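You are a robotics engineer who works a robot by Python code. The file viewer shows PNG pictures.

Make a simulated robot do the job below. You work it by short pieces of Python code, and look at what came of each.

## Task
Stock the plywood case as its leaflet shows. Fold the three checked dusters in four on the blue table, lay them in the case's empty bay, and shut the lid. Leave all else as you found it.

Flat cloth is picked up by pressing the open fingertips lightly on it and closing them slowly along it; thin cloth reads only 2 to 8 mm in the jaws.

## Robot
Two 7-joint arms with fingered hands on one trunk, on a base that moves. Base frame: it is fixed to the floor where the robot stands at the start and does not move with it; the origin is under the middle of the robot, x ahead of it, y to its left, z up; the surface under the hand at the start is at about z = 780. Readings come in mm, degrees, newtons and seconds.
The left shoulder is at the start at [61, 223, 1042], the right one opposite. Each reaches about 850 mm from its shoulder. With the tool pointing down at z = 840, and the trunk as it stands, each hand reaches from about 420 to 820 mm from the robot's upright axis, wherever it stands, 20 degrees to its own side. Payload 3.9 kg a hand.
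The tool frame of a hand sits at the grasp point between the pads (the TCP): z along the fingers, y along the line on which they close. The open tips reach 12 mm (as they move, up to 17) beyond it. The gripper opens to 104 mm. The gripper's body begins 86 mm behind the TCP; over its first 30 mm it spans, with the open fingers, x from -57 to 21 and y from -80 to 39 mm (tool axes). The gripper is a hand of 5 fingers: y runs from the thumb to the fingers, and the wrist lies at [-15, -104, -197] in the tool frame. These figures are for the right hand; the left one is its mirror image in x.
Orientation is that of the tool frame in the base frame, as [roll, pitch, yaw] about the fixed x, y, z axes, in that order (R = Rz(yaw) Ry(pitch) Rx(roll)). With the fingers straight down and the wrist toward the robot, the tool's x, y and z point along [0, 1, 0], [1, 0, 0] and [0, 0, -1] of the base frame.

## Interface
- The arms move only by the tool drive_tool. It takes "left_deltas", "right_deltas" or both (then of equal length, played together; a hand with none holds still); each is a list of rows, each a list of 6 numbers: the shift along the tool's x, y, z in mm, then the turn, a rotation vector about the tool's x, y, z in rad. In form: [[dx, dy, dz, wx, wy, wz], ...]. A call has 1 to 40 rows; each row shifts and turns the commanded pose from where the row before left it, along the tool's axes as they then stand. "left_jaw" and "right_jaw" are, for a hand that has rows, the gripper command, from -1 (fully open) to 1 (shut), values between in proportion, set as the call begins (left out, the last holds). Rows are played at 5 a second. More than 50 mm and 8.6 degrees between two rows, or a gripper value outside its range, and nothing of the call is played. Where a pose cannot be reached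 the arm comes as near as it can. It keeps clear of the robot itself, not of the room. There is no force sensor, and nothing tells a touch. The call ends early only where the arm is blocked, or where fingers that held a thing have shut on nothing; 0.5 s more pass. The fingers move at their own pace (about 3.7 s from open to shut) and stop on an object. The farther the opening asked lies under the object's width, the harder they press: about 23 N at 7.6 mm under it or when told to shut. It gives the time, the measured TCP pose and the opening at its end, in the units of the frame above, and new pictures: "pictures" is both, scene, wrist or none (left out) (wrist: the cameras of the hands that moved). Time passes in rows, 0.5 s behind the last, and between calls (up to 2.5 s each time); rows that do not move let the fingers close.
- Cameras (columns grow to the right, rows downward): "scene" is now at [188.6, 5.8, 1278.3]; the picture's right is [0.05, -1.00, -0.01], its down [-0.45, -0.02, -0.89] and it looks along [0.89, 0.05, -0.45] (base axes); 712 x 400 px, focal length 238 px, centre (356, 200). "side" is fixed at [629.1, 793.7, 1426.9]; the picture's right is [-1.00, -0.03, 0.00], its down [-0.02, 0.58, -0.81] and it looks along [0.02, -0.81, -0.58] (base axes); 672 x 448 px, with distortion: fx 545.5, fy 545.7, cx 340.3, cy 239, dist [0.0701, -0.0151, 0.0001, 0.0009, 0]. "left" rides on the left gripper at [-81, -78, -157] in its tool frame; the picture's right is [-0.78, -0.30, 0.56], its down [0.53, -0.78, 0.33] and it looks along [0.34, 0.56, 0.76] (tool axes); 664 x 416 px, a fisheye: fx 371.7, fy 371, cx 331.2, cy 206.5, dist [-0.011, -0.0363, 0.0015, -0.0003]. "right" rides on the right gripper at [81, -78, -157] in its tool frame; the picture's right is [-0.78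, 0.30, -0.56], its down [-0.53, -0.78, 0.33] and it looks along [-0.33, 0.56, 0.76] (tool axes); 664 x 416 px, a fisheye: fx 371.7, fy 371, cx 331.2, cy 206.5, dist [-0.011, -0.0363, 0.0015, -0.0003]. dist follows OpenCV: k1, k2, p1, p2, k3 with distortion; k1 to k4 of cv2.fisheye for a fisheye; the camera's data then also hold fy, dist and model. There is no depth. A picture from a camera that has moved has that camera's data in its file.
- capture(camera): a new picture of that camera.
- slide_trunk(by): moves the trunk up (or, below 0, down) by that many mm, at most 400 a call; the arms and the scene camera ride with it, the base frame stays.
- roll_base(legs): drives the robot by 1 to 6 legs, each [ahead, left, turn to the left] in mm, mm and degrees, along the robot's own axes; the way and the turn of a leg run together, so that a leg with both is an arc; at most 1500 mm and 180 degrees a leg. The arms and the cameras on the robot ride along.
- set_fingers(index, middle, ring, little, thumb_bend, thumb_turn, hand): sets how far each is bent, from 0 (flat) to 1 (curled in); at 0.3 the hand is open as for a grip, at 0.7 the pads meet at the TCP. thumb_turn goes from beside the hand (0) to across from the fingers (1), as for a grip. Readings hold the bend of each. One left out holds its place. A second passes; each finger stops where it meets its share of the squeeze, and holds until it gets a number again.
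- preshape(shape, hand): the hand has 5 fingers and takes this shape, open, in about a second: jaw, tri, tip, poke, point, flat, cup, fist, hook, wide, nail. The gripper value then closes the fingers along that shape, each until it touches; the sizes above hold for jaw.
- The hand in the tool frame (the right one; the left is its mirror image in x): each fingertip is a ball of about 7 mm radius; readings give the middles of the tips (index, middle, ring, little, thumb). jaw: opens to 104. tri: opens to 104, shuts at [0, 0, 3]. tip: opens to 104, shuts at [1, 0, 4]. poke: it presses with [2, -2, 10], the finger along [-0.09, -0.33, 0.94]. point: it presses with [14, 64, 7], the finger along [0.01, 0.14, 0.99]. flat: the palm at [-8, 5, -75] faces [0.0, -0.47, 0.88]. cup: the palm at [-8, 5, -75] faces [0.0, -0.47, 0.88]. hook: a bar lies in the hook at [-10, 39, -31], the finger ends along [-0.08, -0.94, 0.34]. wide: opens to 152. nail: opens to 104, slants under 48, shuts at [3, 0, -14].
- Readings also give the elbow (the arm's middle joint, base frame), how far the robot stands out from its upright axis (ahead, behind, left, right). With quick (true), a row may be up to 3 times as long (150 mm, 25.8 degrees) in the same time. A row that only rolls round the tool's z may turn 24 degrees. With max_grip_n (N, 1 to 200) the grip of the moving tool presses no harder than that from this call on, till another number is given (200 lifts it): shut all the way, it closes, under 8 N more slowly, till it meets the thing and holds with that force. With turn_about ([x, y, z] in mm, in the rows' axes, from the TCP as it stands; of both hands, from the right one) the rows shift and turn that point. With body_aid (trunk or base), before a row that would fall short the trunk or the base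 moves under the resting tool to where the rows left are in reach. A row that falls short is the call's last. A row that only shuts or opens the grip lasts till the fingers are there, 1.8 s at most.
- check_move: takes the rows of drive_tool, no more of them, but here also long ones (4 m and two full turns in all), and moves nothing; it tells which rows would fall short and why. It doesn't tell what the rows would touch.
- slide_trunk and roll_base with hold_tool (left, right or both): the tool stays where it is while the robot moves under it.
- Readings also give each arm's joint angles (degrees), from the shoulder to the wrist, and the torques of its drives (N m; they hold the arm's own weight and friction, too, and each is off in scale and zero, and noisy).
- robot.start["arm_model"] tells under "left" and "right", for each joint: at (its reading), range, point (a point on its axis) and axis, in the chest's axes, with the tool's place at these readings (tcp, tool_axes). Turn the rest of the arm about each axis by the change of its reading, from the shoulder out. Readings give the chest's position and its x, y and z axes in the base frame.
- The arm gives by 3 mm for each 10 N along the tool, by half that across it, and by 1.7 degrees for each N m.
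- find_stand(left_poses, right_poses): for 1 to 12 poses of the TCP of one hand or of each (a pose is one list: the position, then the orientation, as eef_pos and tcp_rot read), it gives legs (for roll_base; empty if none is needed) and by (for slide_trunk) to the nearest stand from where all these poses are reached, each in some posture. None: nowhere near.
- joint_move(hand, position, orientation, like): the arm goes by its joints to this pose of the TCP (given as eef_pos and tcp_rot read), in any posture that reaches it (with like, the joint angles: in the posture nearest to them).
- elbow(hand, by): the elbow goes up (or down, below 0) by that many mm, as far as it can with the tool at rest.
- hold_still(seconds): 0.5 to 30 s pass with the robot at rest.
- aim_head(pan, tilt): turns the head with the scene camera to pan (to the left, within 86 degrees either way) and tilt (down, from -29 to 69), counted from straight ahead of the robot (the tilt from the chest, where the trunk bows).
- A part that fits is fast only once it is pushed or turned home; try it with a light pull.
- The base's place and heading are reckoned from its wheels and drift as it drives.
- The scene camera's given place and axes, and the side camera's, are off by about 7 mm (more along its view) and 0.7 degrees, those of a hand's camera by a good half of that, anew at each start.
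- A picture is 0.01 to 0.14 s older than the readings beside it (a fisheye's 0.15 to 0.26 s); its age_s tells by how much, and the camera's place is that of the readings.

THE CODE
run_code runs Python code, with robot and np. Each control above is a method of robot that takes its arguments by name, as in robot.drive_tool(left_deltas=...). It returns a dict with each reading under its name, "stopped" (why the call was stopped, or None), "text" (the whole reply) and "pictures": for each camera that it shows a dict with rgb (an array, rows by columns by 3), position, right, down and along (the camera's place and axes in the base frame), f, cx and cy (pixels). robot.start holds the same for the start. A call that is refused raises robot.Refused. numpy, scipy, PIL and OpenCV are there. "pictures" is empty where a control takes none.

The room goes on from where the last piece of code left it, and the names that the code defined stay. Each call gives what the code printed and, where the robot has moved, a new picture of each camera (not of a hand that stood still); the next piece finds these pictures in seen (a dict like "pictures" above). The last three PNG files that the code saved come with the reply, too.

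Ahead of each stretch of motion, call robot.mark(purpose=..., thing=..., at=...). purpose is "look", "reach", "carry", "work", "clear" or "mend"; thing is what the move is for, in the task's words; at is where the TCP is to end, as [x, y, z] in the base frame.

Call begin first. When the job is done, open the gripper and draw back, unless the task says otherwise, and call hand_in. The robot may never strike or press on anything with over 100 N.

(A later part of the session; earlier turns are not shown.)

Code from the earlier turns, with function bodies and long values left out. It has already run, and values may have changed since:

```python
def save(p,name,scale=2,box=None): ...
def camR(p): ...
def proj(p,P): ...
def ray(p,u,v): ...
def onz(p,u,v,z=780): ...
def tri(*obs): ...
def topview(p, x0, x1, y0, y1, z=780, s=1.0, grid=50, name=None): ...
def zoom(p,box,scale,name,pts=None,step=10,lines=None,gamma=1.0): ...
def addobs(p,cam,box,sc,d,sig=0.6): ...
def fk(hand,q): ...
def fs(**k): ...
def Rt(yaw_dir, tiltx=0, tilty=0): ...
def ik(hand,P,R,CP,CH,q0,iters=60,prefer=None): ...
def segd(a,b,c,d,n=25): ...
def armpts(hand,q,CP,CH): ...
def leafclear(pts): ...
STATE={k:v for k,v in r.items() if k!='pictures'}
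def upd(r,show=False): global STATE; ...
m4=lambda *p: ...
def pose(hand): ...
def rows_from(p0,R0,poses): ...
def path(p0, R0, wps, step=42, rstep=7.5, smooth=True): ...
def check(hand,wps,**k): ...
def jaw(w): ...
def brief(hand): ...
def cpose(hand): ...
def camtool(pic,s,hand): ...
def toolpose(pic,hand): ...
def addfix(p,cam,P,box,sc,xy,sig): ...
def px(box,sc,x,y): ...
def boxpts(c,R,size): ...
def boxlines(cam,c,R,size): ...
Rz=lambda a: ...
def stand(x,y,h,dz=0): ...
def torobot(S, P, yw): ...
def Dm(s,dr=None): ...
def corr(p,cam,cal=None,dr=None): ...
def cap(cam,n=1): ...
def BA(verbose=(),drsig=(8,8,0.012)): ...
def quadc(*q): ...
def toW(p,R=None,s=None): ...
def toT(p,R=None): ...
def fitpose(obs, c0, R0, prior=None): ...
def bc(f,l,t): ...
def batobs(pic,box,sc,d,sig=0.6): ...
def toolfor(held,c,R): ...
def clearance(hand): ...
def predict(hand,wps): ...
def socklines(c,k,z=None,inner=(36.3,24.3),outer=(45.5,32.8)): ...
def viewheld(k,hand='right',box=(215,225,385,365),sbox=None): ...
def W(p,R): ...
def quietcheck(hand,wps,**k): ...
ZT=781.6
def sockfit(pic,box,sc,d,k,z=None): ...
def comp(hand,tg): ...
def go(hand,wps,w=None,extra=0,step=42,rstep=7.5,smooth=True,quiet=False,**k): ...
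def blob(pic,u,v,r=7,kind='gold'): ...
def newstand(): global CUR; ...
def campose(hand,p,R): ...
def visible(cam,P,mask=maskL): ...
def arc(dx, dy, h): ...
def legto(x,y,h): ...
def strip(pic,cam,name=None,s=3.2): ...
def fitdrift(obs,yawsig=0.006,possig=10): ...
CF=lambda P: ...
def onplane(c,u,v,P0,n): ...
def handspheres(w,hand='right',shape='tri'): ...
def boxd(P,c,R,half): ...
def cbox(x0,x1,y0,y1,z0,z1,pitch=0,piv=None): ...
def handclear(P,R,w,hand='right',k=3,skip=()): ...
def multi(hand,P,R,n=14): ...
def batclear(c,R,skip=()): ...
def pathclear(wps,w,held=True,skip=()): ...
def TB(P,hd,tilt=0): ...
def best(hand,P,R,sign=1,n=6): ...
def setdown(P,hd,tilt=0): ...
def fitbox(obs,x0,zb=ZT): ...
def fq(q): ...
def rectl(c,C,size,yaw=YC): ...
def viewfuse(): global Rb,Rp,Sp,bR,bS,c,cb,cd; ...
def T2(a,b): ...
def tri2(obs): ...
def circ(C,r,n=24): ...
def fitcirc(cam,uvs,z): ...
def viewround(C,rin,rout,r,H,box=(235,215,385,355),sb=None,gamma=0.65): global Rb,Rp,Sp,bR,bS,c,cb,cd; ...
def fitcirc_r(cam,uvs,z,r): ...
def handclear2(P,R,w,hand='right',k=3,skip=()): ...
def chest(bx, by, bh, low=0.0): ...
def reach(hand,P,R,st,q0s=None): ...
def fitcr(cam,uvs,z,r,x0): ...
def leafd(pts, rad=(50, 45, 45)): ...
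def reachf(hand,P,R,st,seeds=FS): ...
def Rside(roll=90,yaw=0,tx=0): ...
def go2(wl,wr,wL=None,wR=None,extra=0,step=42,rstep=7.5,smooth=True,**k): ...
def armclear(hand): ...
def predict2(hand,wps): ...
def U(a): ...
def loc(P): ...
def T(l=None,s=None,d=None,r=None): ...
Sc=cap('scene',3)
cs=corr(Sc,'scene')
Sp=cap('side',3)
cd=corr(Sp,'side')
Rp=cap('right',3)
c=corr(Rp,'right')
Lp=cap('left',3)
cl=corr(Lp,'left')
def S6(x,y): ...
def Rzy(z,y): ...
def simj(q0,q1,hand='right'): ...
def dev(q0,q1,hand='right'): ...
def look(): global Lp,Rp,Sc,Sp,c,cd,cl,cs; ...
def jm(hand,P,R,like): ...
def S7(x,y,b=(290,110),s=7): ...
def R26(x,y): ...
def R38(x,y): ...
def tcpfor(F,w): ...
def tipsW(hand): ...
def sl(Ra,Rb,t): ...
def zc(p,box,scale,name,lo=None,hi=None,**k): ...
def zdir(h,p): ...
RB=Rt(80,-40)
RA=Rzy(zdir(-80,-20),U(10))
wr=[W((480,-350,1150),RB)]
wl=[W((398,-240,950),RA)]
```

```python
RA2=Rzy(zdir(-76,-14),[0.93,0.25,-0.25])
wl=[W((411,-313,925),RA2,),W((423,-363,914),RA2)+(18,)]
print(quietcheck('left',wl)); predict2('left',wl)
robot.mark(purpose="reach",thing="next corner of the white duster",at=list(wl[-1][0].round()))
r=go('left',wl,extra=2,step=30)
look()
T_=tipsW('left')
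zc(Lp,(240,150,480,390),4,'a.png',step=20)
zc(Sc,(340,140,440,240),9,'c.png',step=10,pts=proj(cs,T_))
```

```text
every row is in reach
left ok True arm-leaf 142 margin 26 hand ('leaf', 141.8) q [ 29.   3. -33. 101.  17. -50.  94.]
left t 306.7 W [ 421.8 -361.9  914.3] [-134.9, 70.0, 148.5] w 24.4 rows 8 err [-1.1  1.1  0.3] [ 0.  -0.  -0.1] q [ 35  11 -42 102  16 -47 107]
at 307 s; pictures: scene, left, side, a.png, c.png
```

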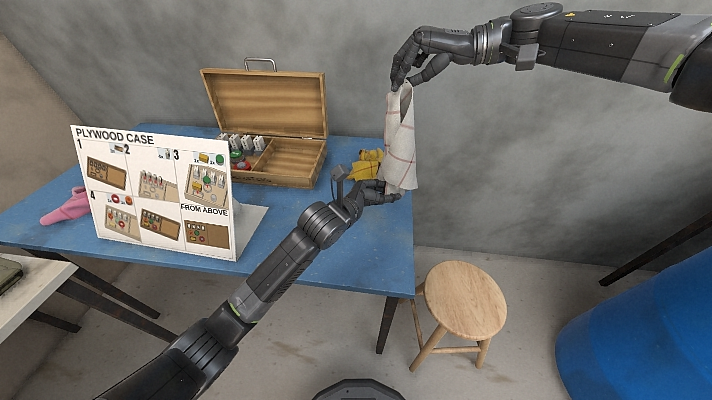

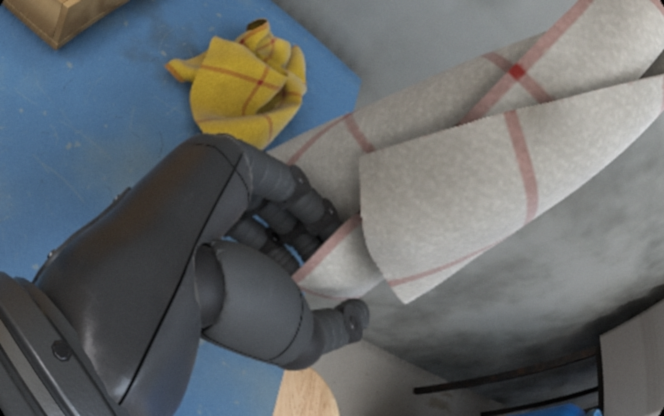

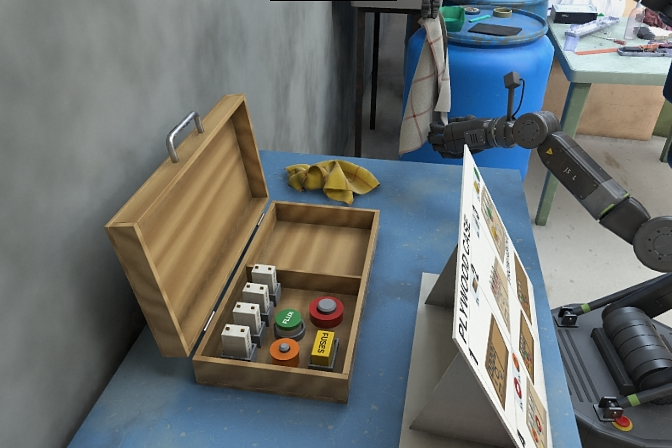

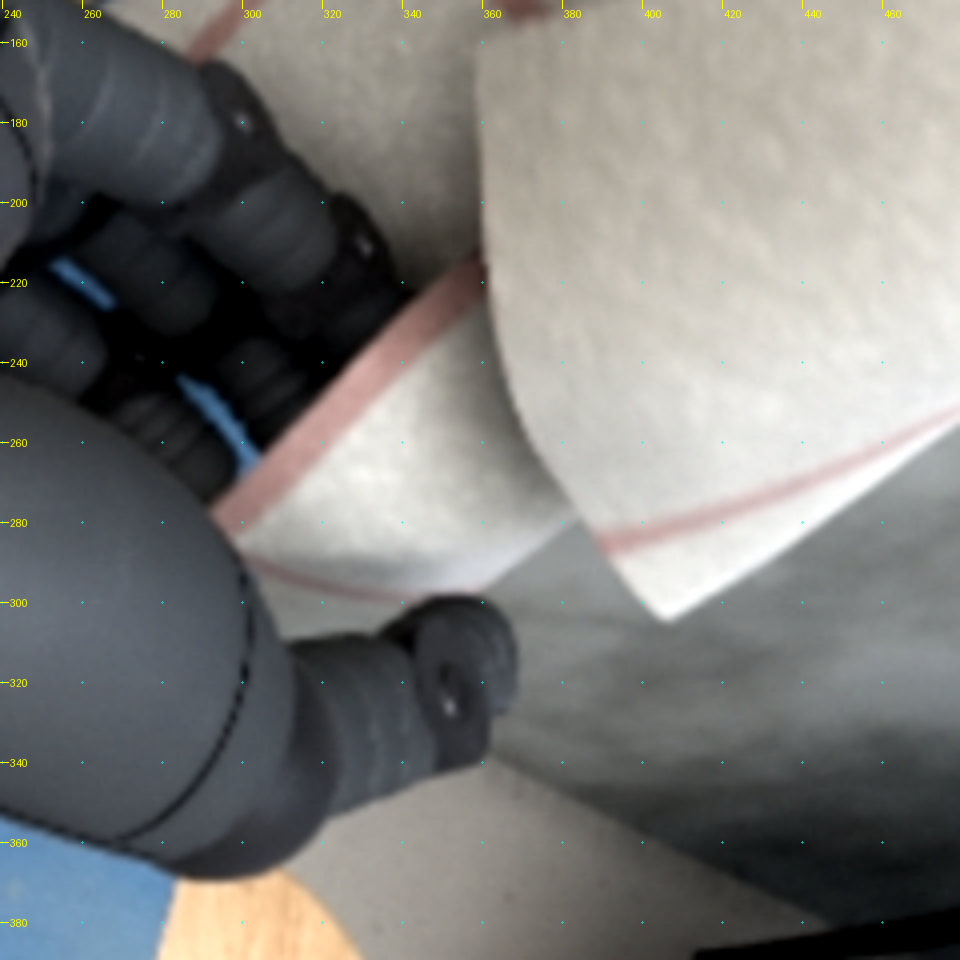

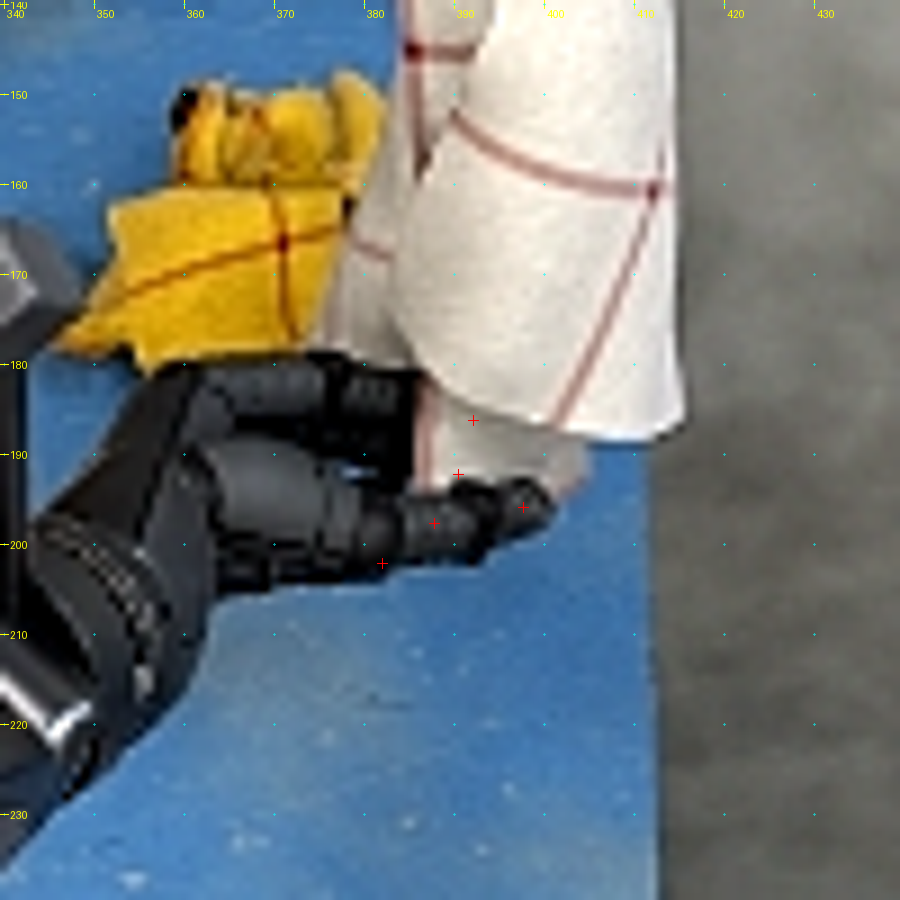

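```python
r=go('left',[W((425,-363,918),RA2)],w=0,extra=5,max_grip_n=20)
print(STATE['left_fingertips'])
look()
zc(Lp,(240,150,480,390),4,'a.png',step=20)
```

```text
left t 309.3 W [ 423.7 -361.9  918.1] [-134.9, 70.0, 148.5] w 0.0 rows 6 err [-1.2  1.2  0.1] [ 0.  -0.  -0.1] q [ 36  10 -42 102  16 -48 107]
[[-9.0, 5.3, 5.1], [11.9, -1.5, 3.7], [26.9, 0.1, 0.2], [42.9, 1.4, -12.6], [-1.5, -3.9, 3.1]]
at 310 s; pictures: scene, left, side, a.png
```

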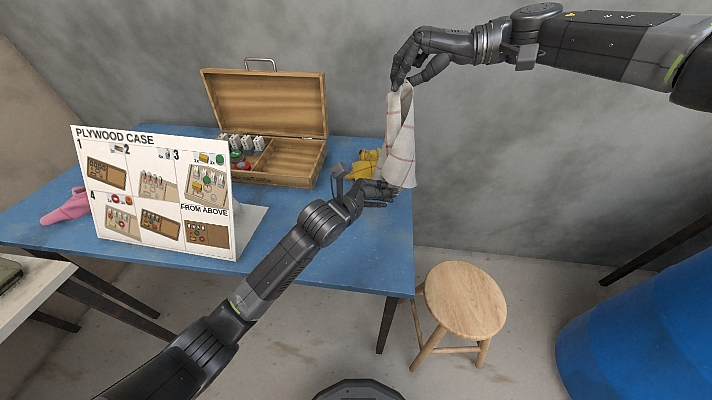

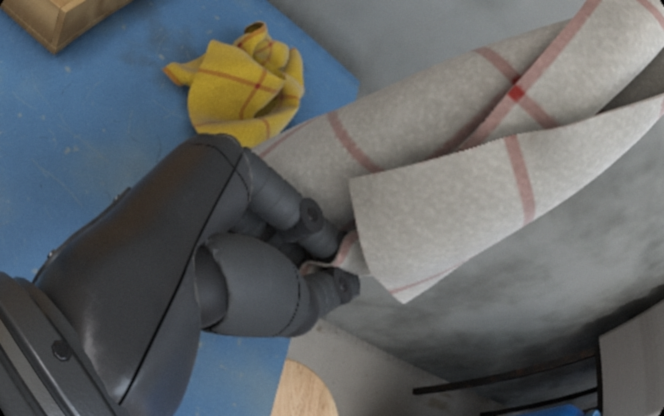

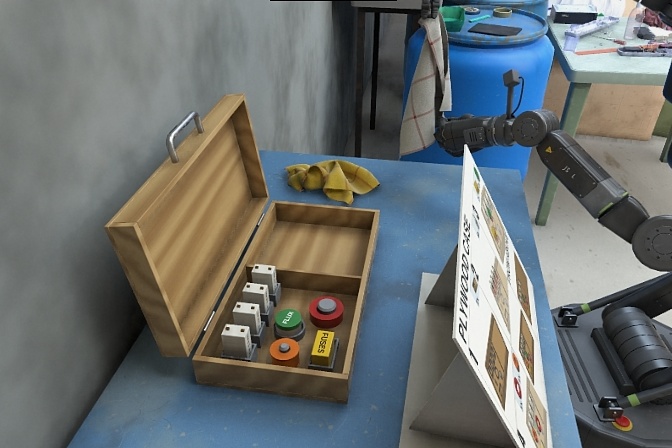

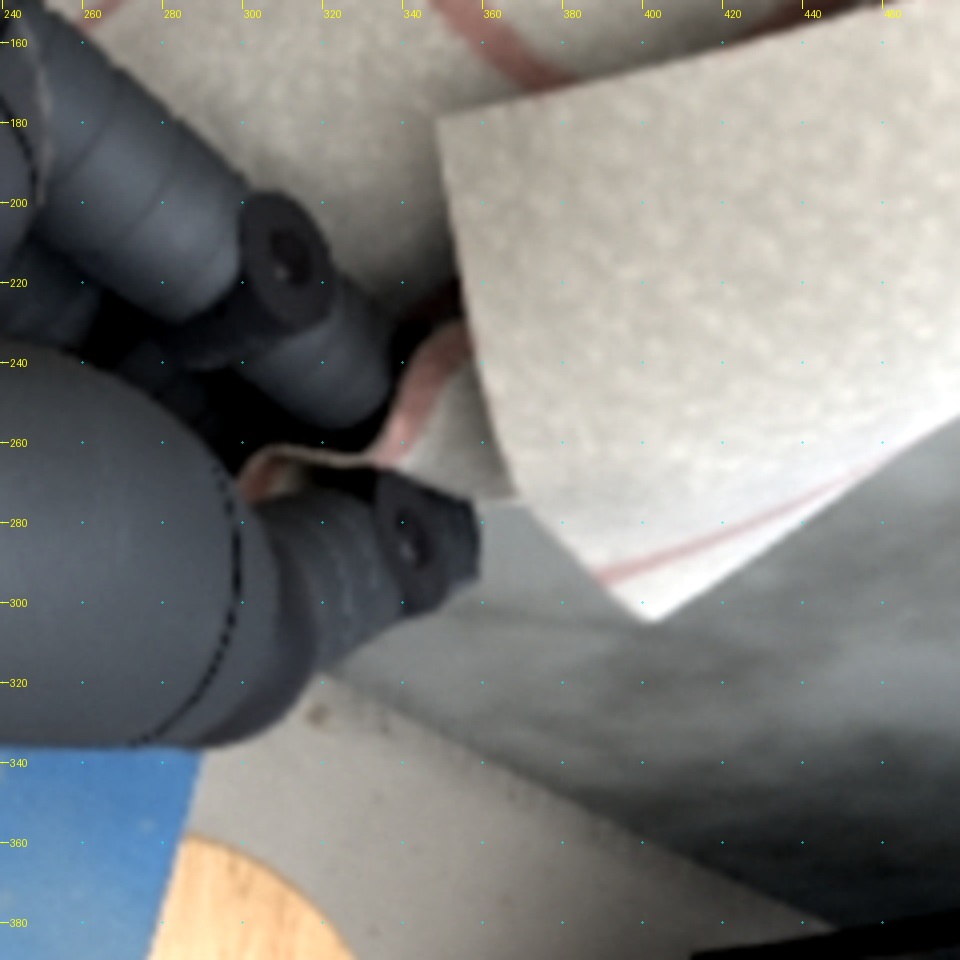

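```python
zoom(Sc,(380,260,440,320),14,'a.png',step=10)
zoom(Sc,(230,240,430,320),5,'b.png',step=10,pts=proj(cs,np.array([[219,-400,ZT],[242,-200,ZT],[265,0,ZT]])))
RLh=Rt(-15,-10)
wl=[W((440,-280,925),sl(RA2,RLh,0.3)),W((470,-215,995),sl(RA2,RLh,0.65)),W((486,-197,1075),RLh)]
wr=[W((476,-372,1130),RB),W((468,-405,1100),RB),W((460,-427,1075),RB)]
print(go2(wl,wr,check=True)); predict2('left',wl); predict2('right',wr)
for s in (0,120):
    wl2=wl+[W((241+s,-179,900),Rt(-15,0)),W((341+s,-191,803),Rt(-10,15))]
    wr2=wr+[W((215+s,-412,900),RB),W((315+s,-424,803),RB)]
    print(s,go2(wl2,wr2,check=True,step=80,rstep=12)); predict2('left',wl2); predict2('right',wr2)
```

```text
every row is in reach
left ok True arm-leaf 127 margin 33 hand ('leaf', 130.6) q [ 90.  25. -60.  89.  53. -82.  40.]
right ok True arm-leaf 518 margin 20 hand ('wall', 355.8) q [ 117.   41. -127.   66.   16.   62.   83.]
0 every row is in reach
left ok True arm-leaf 127 margin 9 hand ('leaf', 130.1) q [ 66.  31. -73. 104.  48. -85.  58.]
right ok True arm-leaf 519 margin 13 hand ('wall', 356.3) q [  88.   55. -127.   89.   21.   47.   43.]
120 every row is in reach
left ok True arm-leaf 94 margin 31 hand ('front', 65.6) q [ 72.  20. -71.  72.  52. -76.  39.]
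right ok True arm-leaf 519 margin 19 hand ('front', 302.8) q [  83.   37. -123.   55.   22.   62.   55.]
at 311 s; pictures: scene, side, a.png, b.png
```

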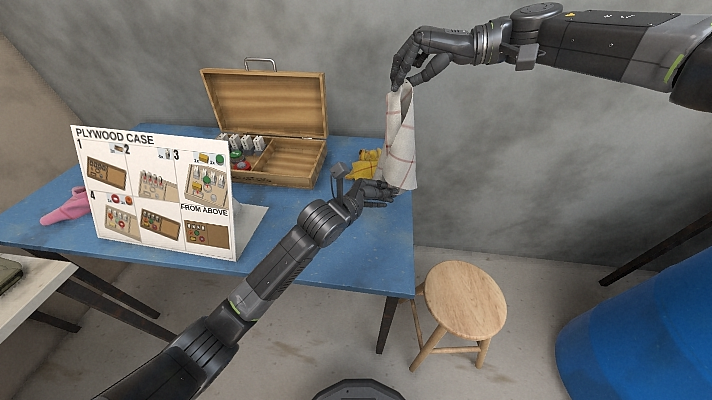

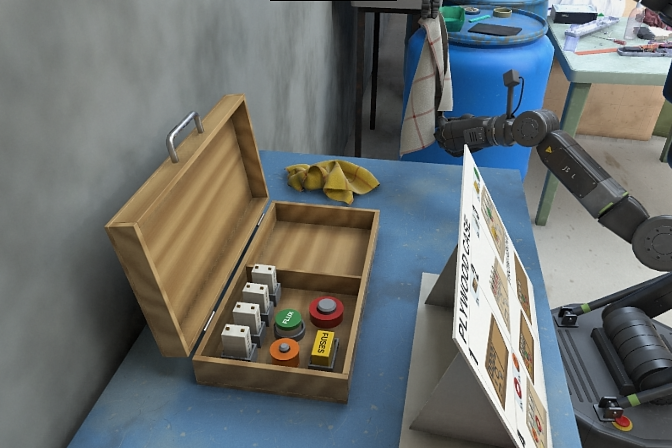

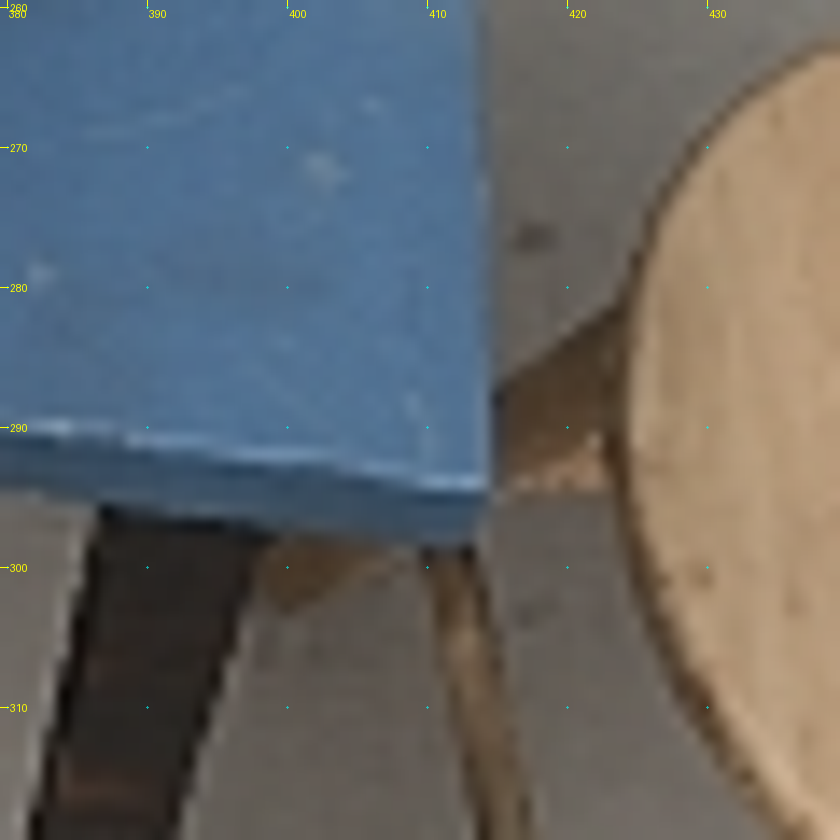

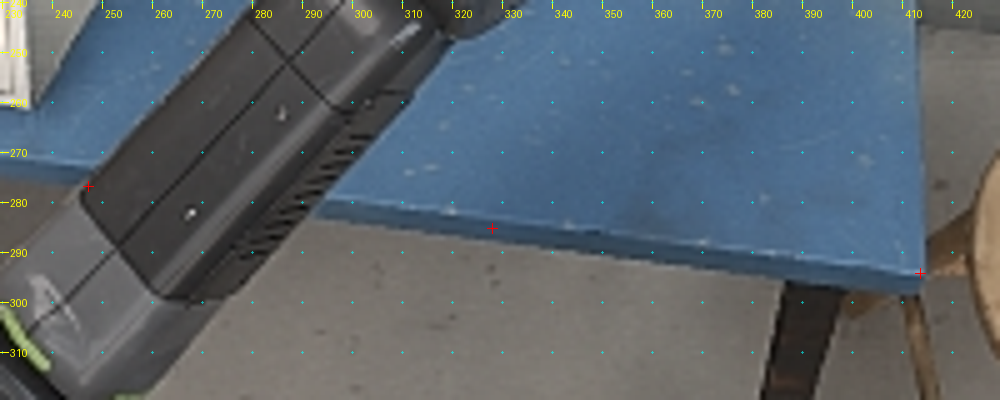

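```python
O=onz(cs,414.4,294.5,ZT); F1=onz(cs,300,279.6,ZT); F2=onz(cs,230,270.6,ZT); E1=onz(cs,413.5,262,ZT); E2=onz(cs,411.3,200,ZT)
print(O,F1,F2,E1,E2, np.degrees(np.arctan2(*(F2-O)[1::-1])),np.degrees(np.arctan2(*(E2-O)[1::-1])))
TH=-7.5
def TC(u,v,z): return np.array([O[0],O[1],0])+u*U(TH)+v*U(TH+90)+np.array([0,0,z])
def toTC(P):
    d=np.array(P)-np.array([O[0],O[1],0]); return np.array([d@U(TH),d@U(TH+90),d[2]])
print(TC(190,0,1075),TC(190,232,1075))
wl=[W((435,-280,925),sl(RA2,RLh,0.3)),W((442,-215,995),sl(RA2,RLh,0.65)),W(TC(190,229,1075),RLh)]
wr=[W((465,-372,1130),RB),W((435,-405,1100),RB),W(TC(190,0,1075),RB)]
print([np.linalg.norm(a[0]-b[0]).round() for a,b in zip(wl,wr)])
print(go2(wl,wr,check=True))
robot.mark(purpose="work",thing="white duster: spread it between both hands",at=list(wl[-1][0].round()))
r=go2(wl,wr,extra=3,step=30,rstep=6)
print(STATE['left_fingertips'],STATE['right_fingertips'])
look()
zc(Sc,(270,80,470,280),5,'a.png',step=20)
```

```text
[ 218.21427954 -401.8520002   781.6       ] [ 256.62924568 -130.99869278  781.6       ] [281.78503013  48.49111064 781.6       ] [ 301.376197   -413.98911416  781.6       ] [ 520.23633825 -444.39202574  781.6       ] 81.96517499482005 -8.017410681241628
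[ 406.5888032  -426.65197672 1075.        ] [ 436.8708798  -196.63676888 1075.        ]
[np.float64(227.0), np.float64(217.0), np.float64(229.0)]
every row is in reach
left t 315.3 W [ 435.7 -198.2 1075.1] w 0.0 rows 18 err [-0.7  1.4  0.1] [-0.2 -0.1 -0.1] q [ 88  28 -58 102  52 -89  46]
right t 315.3 W [ 406.9 -426.3 1074.9] w 0.0 rows 18 err [ 0.3  0.3 -0.1] [ 0.2  0.4 -0. ] q [ 121   52 -125   83   10   54   86]
[[-9.7, 4.5, 4.7], [11.9, -1.5, 3.7], [26.9, 0.1, 0.2], [42.9, 1.4, -12.6], [0.2, -1.7, 1.6]] [[9.2, 0.6, 2.4], [-9.4, 0.8, 3.5], [-25.1, -4.3, -66.2], [-37.2, -5.4, -70.4], [-0.9, -5.7, 2.3]]
at 316 s; pictures: scene, right, left, side, a.png
```

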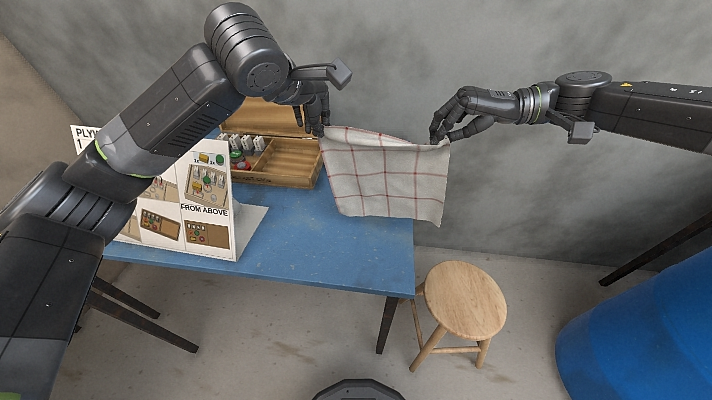

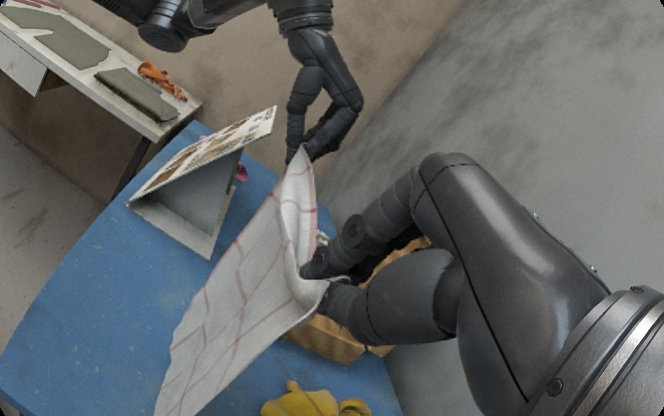

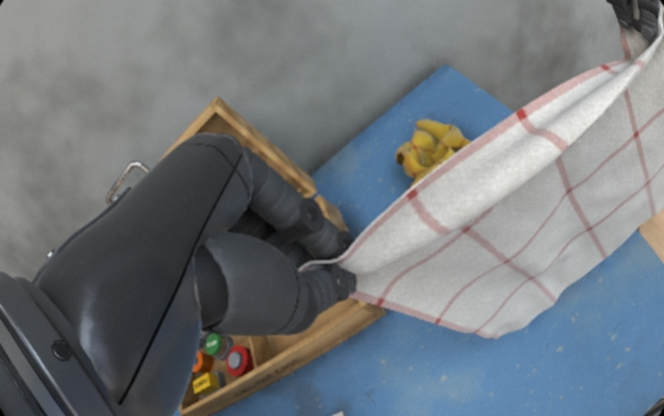

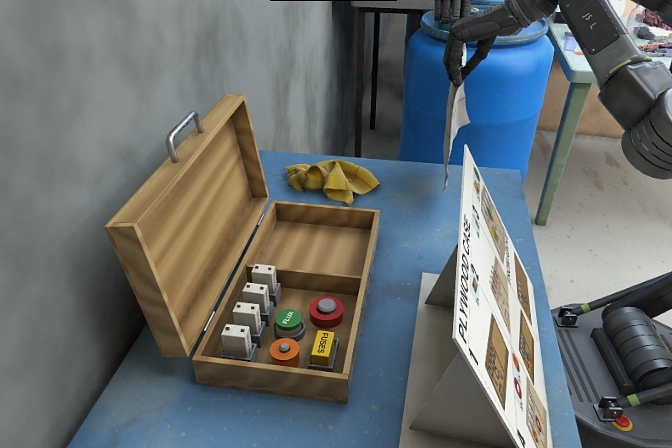

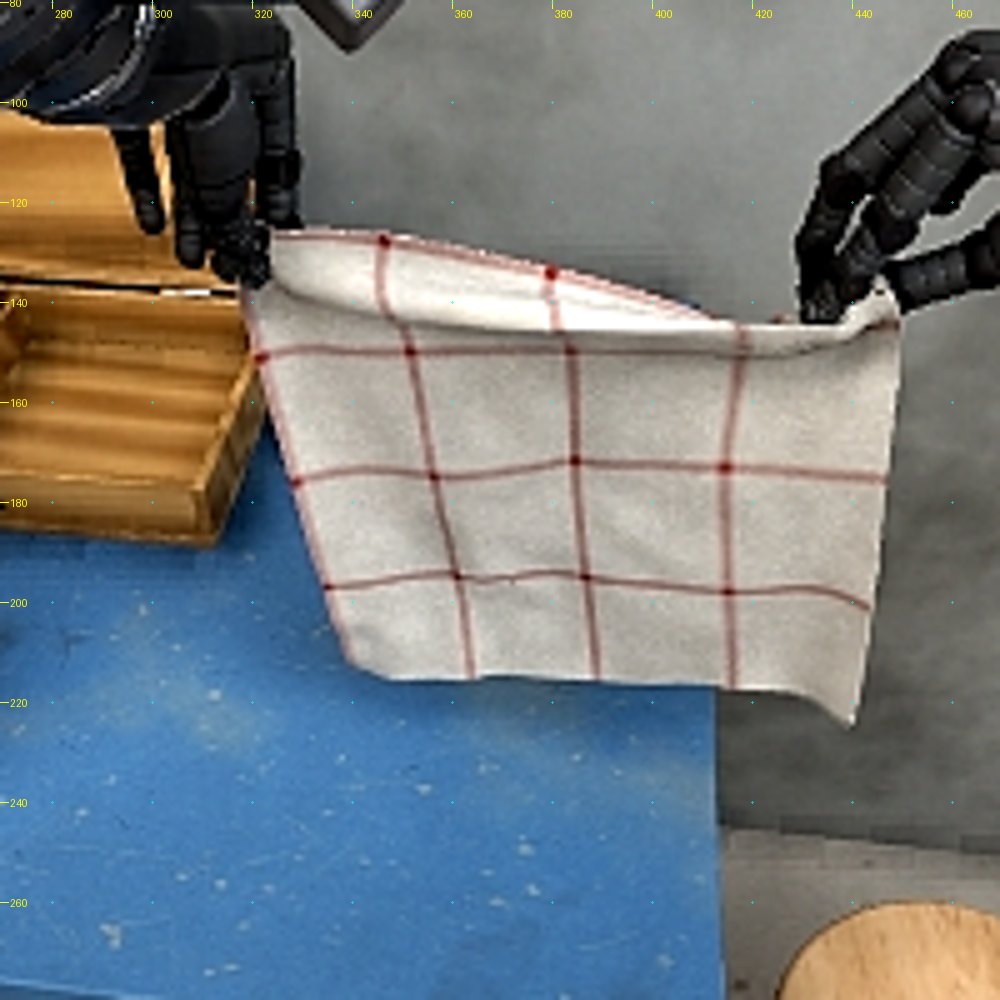

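```python
look()
zc(Sc,(300,110,470,240),6,'a.png',step=10)
zc(Lp,(290,0,664,360),2.8,'b.png',step=20)
zc(Rp,(140,130,380,416),3.5,'c.png',step=20)
```

```text
at 316 s; pictures: a.png, b.png, c.png
```

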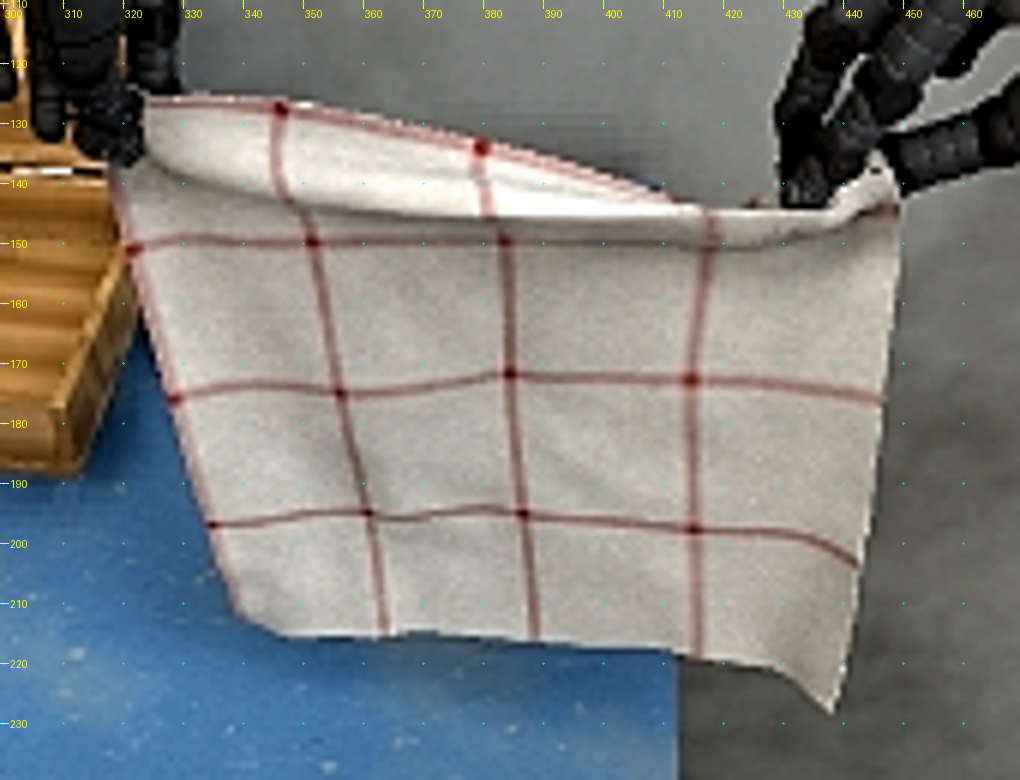

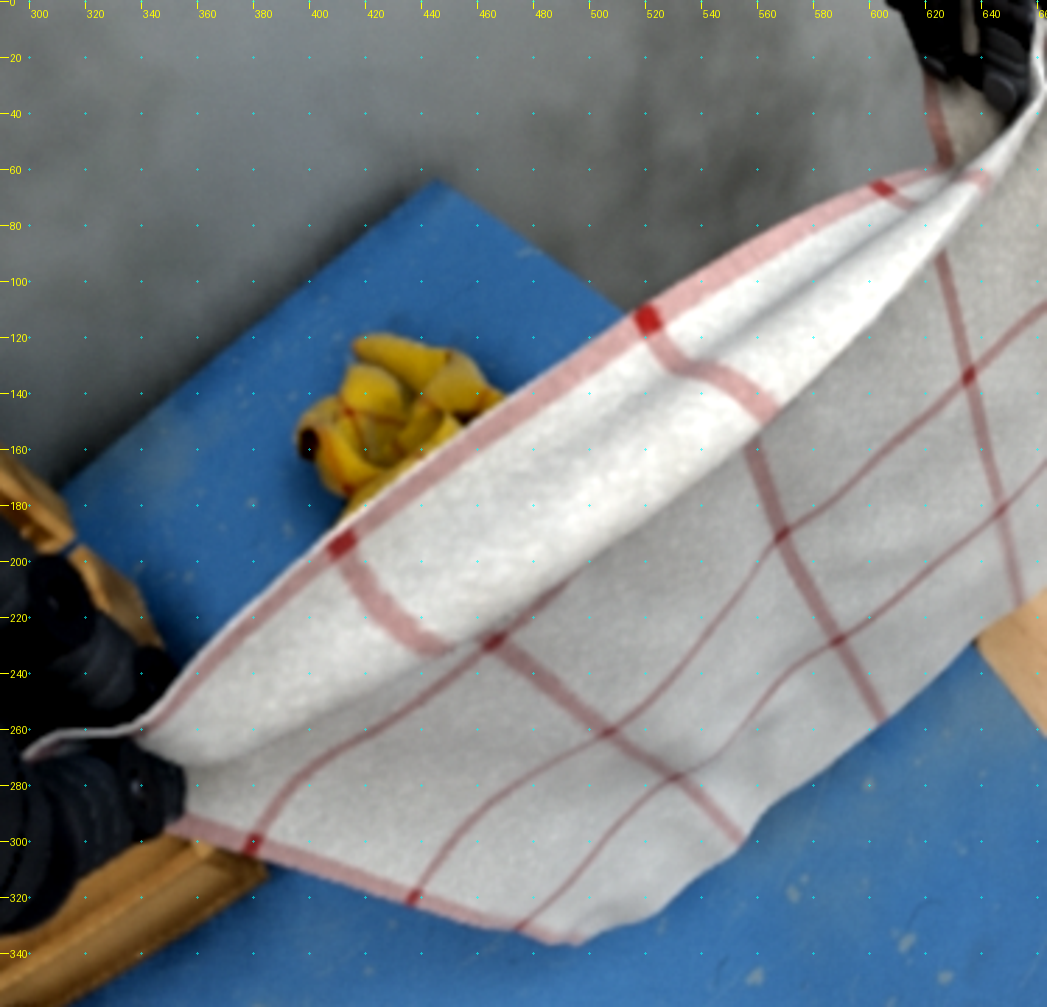

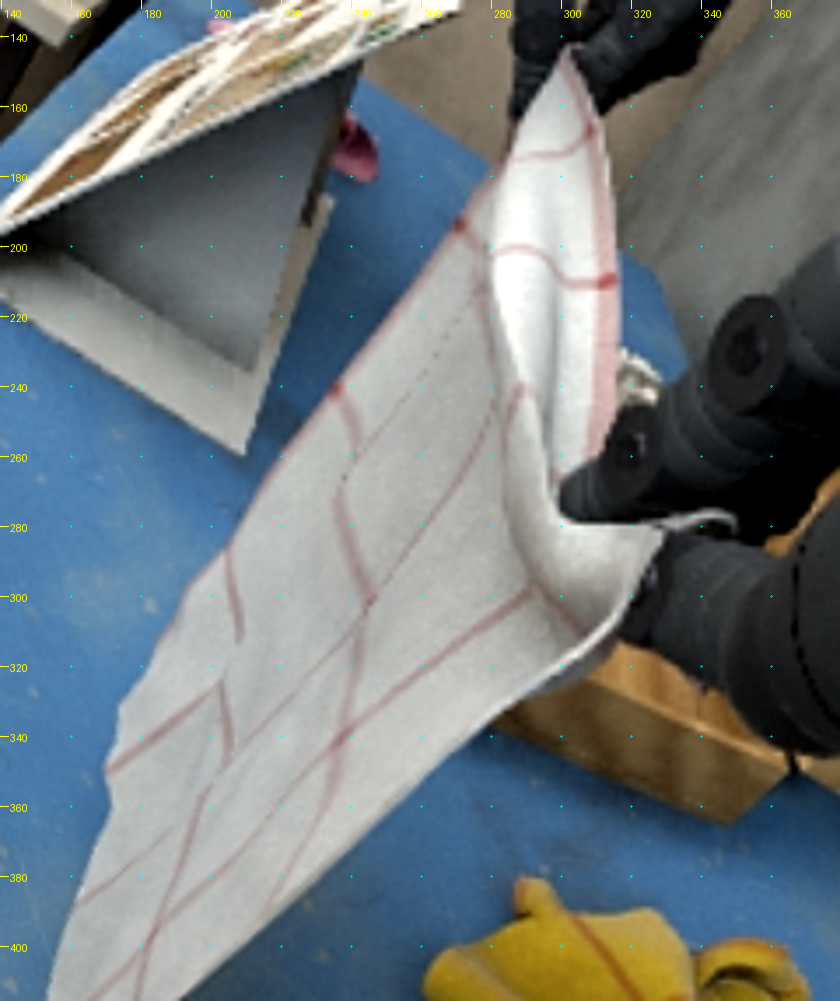

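```python
G={'e1':[(cl,411.5,194),(cs,346.3,127.5),(Rp and c,308.5,167)],'e2':[(cl,521,113.5),(cs,379.7,134),(c,313,210)],'e3':[(cl,604.5,67),(cs,414,144)],
'l1':[(cl,380,301.5),(cs,321.5,151),(c,271,194)],'l2':[(cl,437.5,320),(cs,328.7,176),(c,235.5,241.5)],'l3':[(cl,476,330),(cs,335,197),(c,205,287)],'D':[(cl,497,336),(cs,340,212)],
'11':[(cl,465.5,228.5),(cs,351.5,149.7)],'12':[(cl,507,261),(cs,356.3,175)],'13':[(cl,531,277),(cs,361,195)],'14':[(cl,555,300),(cs,363.5,215.5)],
'22':[(cl,569,191),(cs,384.5,171.7)],'23':[(cl,589,228.5),(cs,386.7,195.2)],'24':[(cl,605,256),(cs,388.5,216)],
'32':[(cl,635.5,133.5),(cs,414.7,172.7)],'33':[(cl,647.5,182),(cs,415,197.7)],'34':[(cl,654,215),(cs,416,218.7)]}
for k,v in G.items():
    P,e=tri(*v); print(k,toTC(P).round(1),np.abs(e).max())
print('TCP L',toTC(toW(pose('left')[0])).round(1),'R',toTC(toW(pose('right')[0])).round(1))
```

```text
e1 [ 193.1  177.2 1086.2] 1.1
e2 [ 198.7  109.2 1073.1] 1.7
e3 [ 199.4   37.8 1054.1] 0.4
l1 [ 193.8  235.3 1024.5] 0.7
l2 [191.1 224.9 955.1] 0.7
l3 [190.  214.1 884.1] 0.9
D [187.2 204.8 830.2] 0.2
11 [ 192.7  167.6 1035. ] 0.8
12 [191.5 157.5 965.6] 0.6
13 [194.  146.1 897.6] 0.6
14 [178.  136.5 836.1] 1.1
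22 [195.2  92.2 979. ] 0.8
23 [187.4  81.  911.2] 0.8
24 [174.2  69.9 848.3] 1.3
32 [182.7  26.2 992.8] 0.9
33 [172.5  14.6 925.8] 1.0
34 [162.5   1.8 860.7] 0.7
TCP L [ 189.1  230.3 1075.1] R [1.9030e+02 4.0000e-01 1.0749e+03]
at 316 s; pictures: none, as the robot has not moved
```

```python
TH=-8.0
RL1=Rt(-20,-5)
wl=[W(TC(145,229,1037),RLh),W(TC(75,229,1008),RL1),W(TC(5,229,987),RL1)]
wr=[W(TC(145,-6,1003),RB),W(TC(75,-6,974),RB),W(TC(5,-6,953),RB)]
print(go2(wl,wr,check=True)); predict2('left',wl); predict2('right',wr)
wl2=wl+[W(TC(-5,229,922),RL1),W(TC(25,229,877),Rt(-16,5)),W(TC(58,229,837),Rt(-12,12)),W(TC(77,229,802),Rt(-10,18))]
wr2=wr+[W(TC(-5,-6,890),RB),W(TC(18,-6,855),RB),W(TC(43,-6,825),RB),W(TC(57,-6,802),RB)]
print(go2(wl2,wr2,check=True)); predict2('left',wl2); predict2('right',wr2)
```

```text
every row is in reach
left ok True arm-leaf 199 margin 4 hand ('leaf', 172.1) q [ 75.  42. -58. 140.  55. -98.  64.]
right ok True arm-leaf 557 margin 14 hand ('front', 388.9) q [ 116.   77. -133.  124.    0.   32.   71.]
every row is in reach
left ok True arm-leaf 142 margin 3 hand ('leaf', 162.0) q [ 64.  31. -71. 105.  49. -88.  57.]
right ok True arm-leaf 557 margin 15 hand ('front', 388.8) q [  85.   60. -124.   99.   18.   41.   41.]
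at 316 s; pictures: scene, side
```

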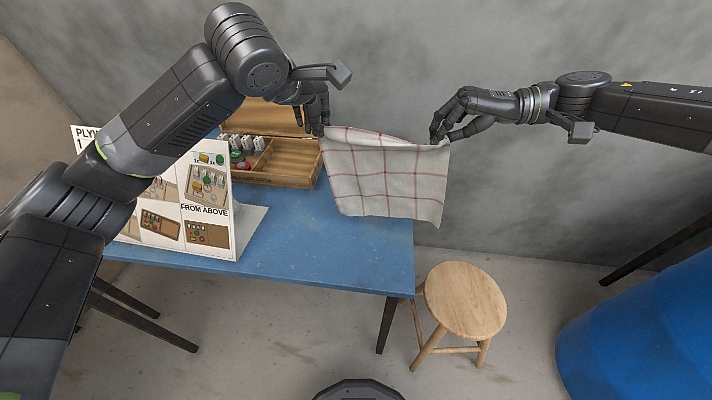

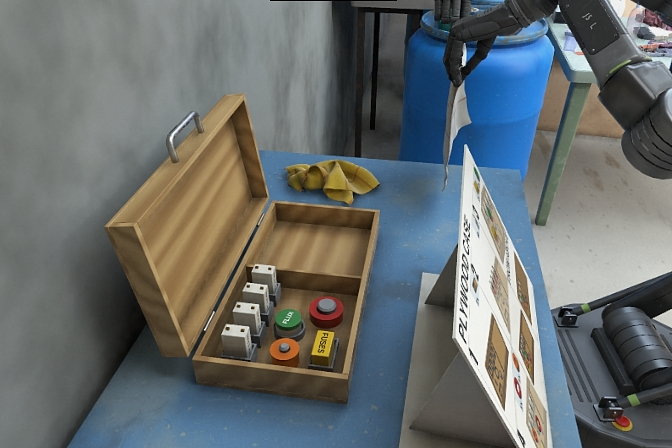

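```python
best_=None
for yw,tx in [(-20,5),(-30,5),(-10,5),(-20,12)]:
    RL1=Rt(yw,tx)
    wl=[W(TC(145,229,1037),sl(RLh,RL1,0.4)),W(TC(75,229,1008),RL1),W(TC(8,229,987),RL1)]
    print(yw,tx); predict2('left',wl)
RL1=Rt(-20,3)
wl=[W(TC(145,229,1037),sl(RLh,RL1,0.4)),W(TC(75,229,1008),RL1),W(TC(8,229,987),RL1)]
wr=[W(TC(145,-6,1003),RB),W(TC(75,-6,974),RB),W(TC(8,-6,953),RB)]
ck=go2(wl,wr,check=True); print(ck)
if ck.startswith('every'):
    robot.mark(purpose="work",thing="white duster: lay its lower half on the blue table",at=list(wl[-1][0].round()))
    r=go2(wl,wr,extra=3,step=20,rstep=6)
    look()
    zc(Sc,(300,160,500,320),5,'a.png',step=20)
    zc(Sp,(420,60,580,240),5,'b.png',step=20)
```

```text
-20 5
left ok True arm-leaf 195 margin 12 hand ('leaf', 171.8) q [  78.   38.  -57.  132.   64. -102.   61.]
-30 5
left ok True arm-leaf 195 margin 13 hand ('leaf', 173.8) q [ 78.  40. -57. 131.  68. -96.  50.]
-10 5
left ok True arm-leaf 196 margin 7 hand ('leaf', 170.1) q [  79.   35.  -58.  132.   61. -108.   72.]
-20 12
left ok True arm-leaf 194 margin 10 hand ('leaf', 171.7) q [  79.   35.  -58.  126.   70. -105.   60.]
every row is in reach
left t 319.3 W [ 256.5 -176.2  986.4] w 0.0 rows 15 err [-1.5  0.1 -0.6] [-0.2 -0.2 -0.2] q [  78   39  -58  134   63 -101   62]
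right t 319.3 W [ 224.8 -408.2  953.5] w 0.0 rows 15 err [-0.5  0.7  0.5] [0.  0.3 0.1] q [ 109   78 -125  124   -4   33   76]
at 319 s; pictures: scene, right, left, side, a.png, b.png
```

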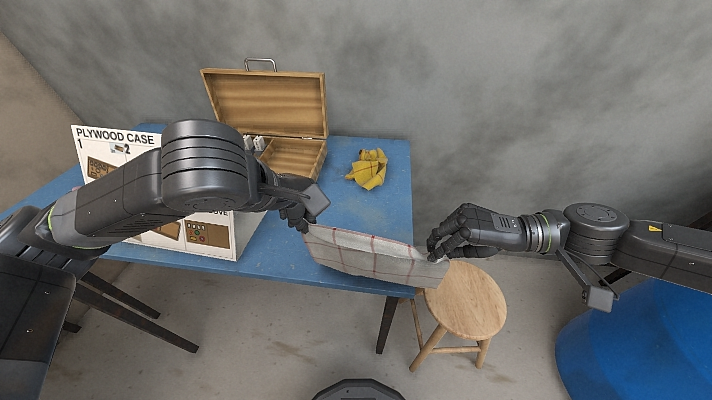

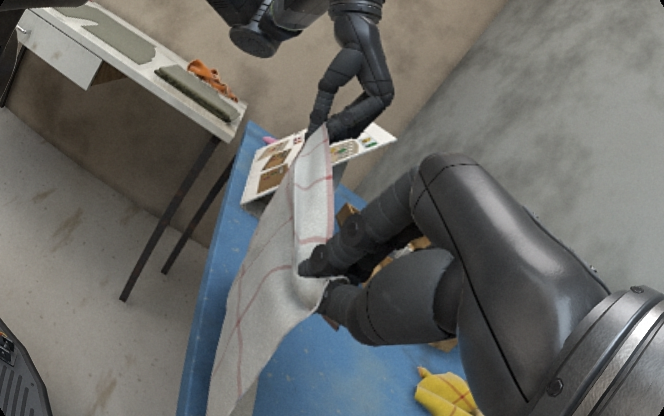

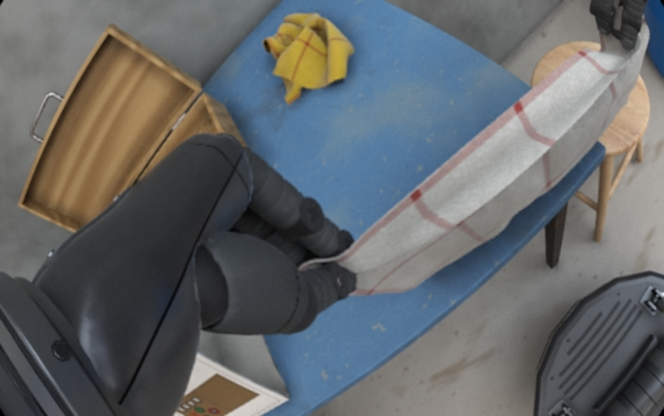

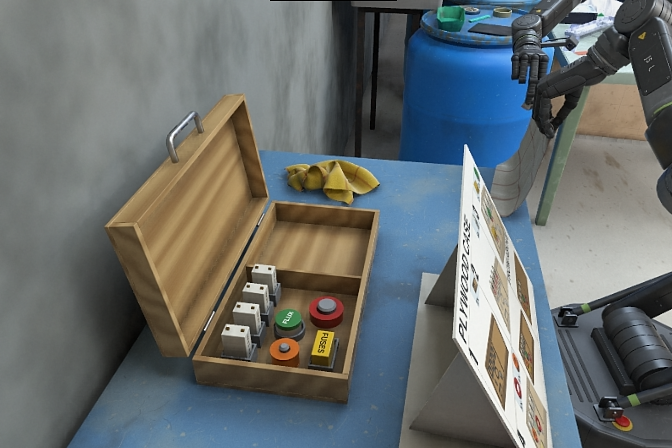

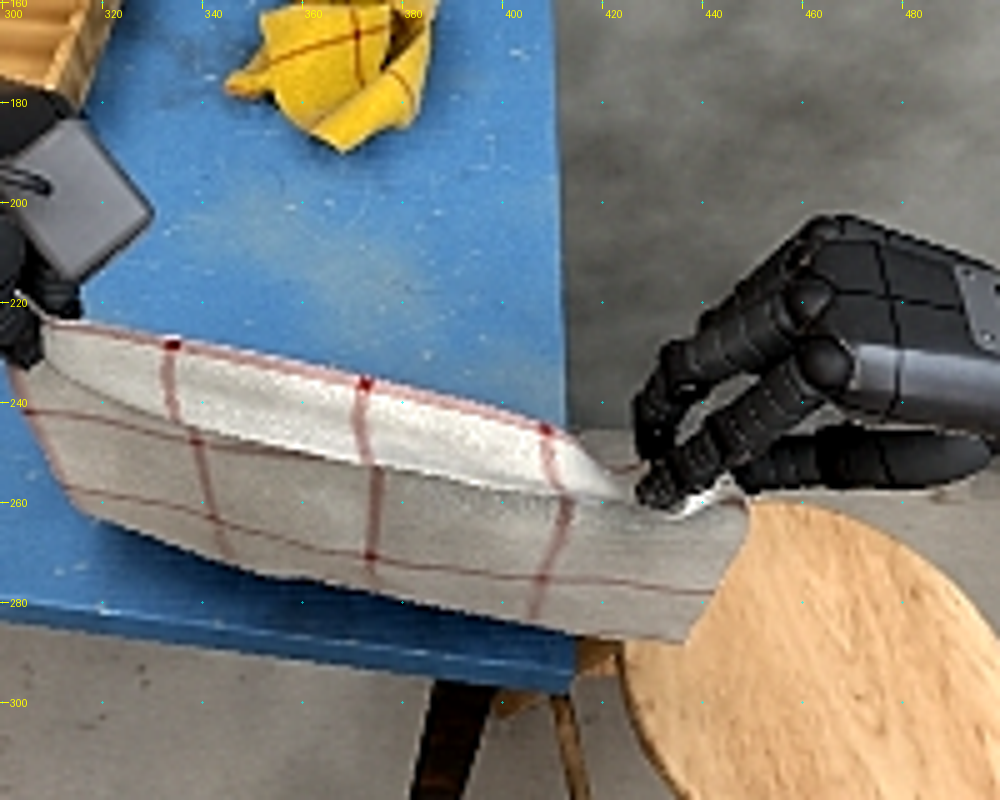

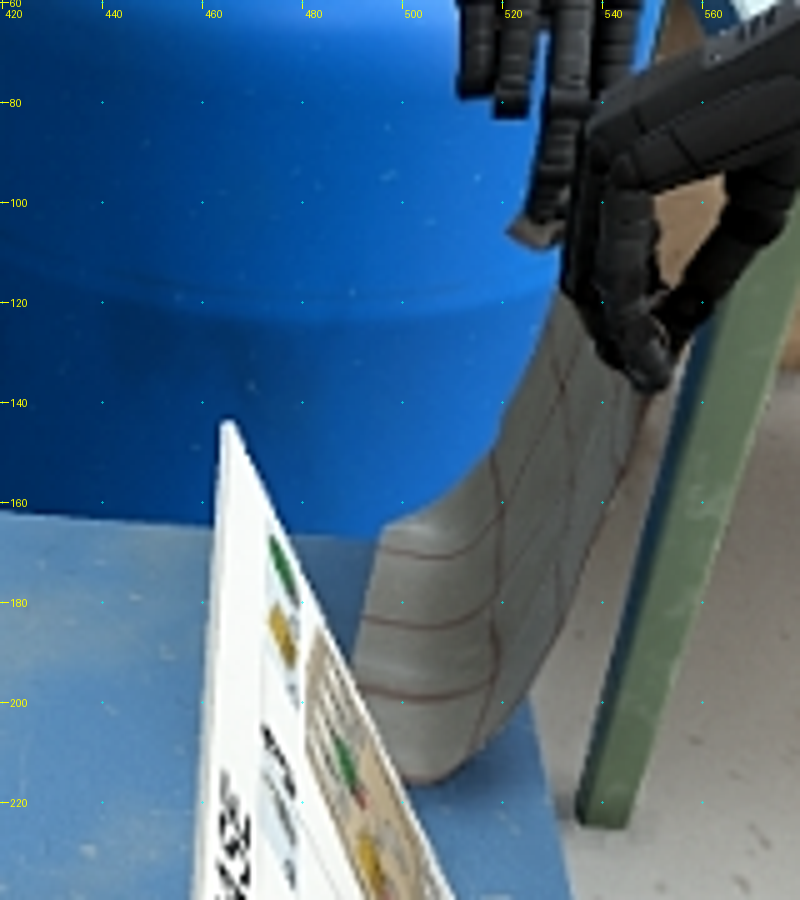

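```python
for p_ in [(496,164.5),(494.5,169.5),(492.5,183.5),(491,197.5)]:
    print(p_,toTC(onz(cd,*p_,ZT+2)).round(1))
for p_ in [(470,166.5),(440,163),(526,200),(533,235)]:
    print('table edge',p_,toTC(onz(cd,*p_,ZT)).round(1))
```

```text
(496, 164.5) [ 56.5  -7.4 783.6]
(494.5, 169.5) [ 61.6  19.2 783.6]
(492.5, 183.5) [ 70.   88.7 783.6]
(491, 197.5) [ 76.7 152.7 783.6]
table edge (470, 166.5) [118.8   9.6 781.6]
table edge (440, 163) [191.3   3.4 781.6]
table edge (526, 200) [  1.2 147.3 781.6]
table edge (533, 235) [  1.5 283.  781.6]
at 319 s; pictures: none, as the robot has not moved
```

```python
wl=[W(TC(60,229,1028),RL1),W(TC(122,229,1043),RL1),W(TC(120,229,1026),RL1),W(TC(82,229,1006),RL1),W(TC(35,229,987),RL1)]
wr=[W(TC(66,-6,994),RB),W(TC(137,-6,1009),RB),W(TC(135,-6,992),RB),W(TC(98,-6,972),RB),W(TC(52,-6,953),RB)]
ck=go2(wl,wr,check=True); print(ck)
if ck.startswith('every'):
    robot.mark(purpose="mend",thing="white duster: land its far edge farther on the table",at=list(wl[-1][0].round()))
    r=go2(wl,wr,extra=3,step=15,rstep=6)
    look()
    zc(Sc,(300,160,500,320),5,'a.png',step=20)
    zc(Sp,(420,100,560,240),6,'b.png',step=10)
```

```text
every row is in reach
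left t 323.4 W [ 283.2 -179.6  986.4] w 0.0 rows 20 err [-1.5  0.5 -0.6] [-0.2 -0.2 -0.2] q [ 78  38 -58 128  61 -99  58]
right t 323.4 W [ 268.2 -413.8  952.8] w 0.0 rows 20 err [-0.6  1.3 -0.2] [0.  0.3 0.1] q [ 105   72 -120  114   -1   37   75]
at 324 s; pictures: scene, right, left, side, a.png, b.png
```

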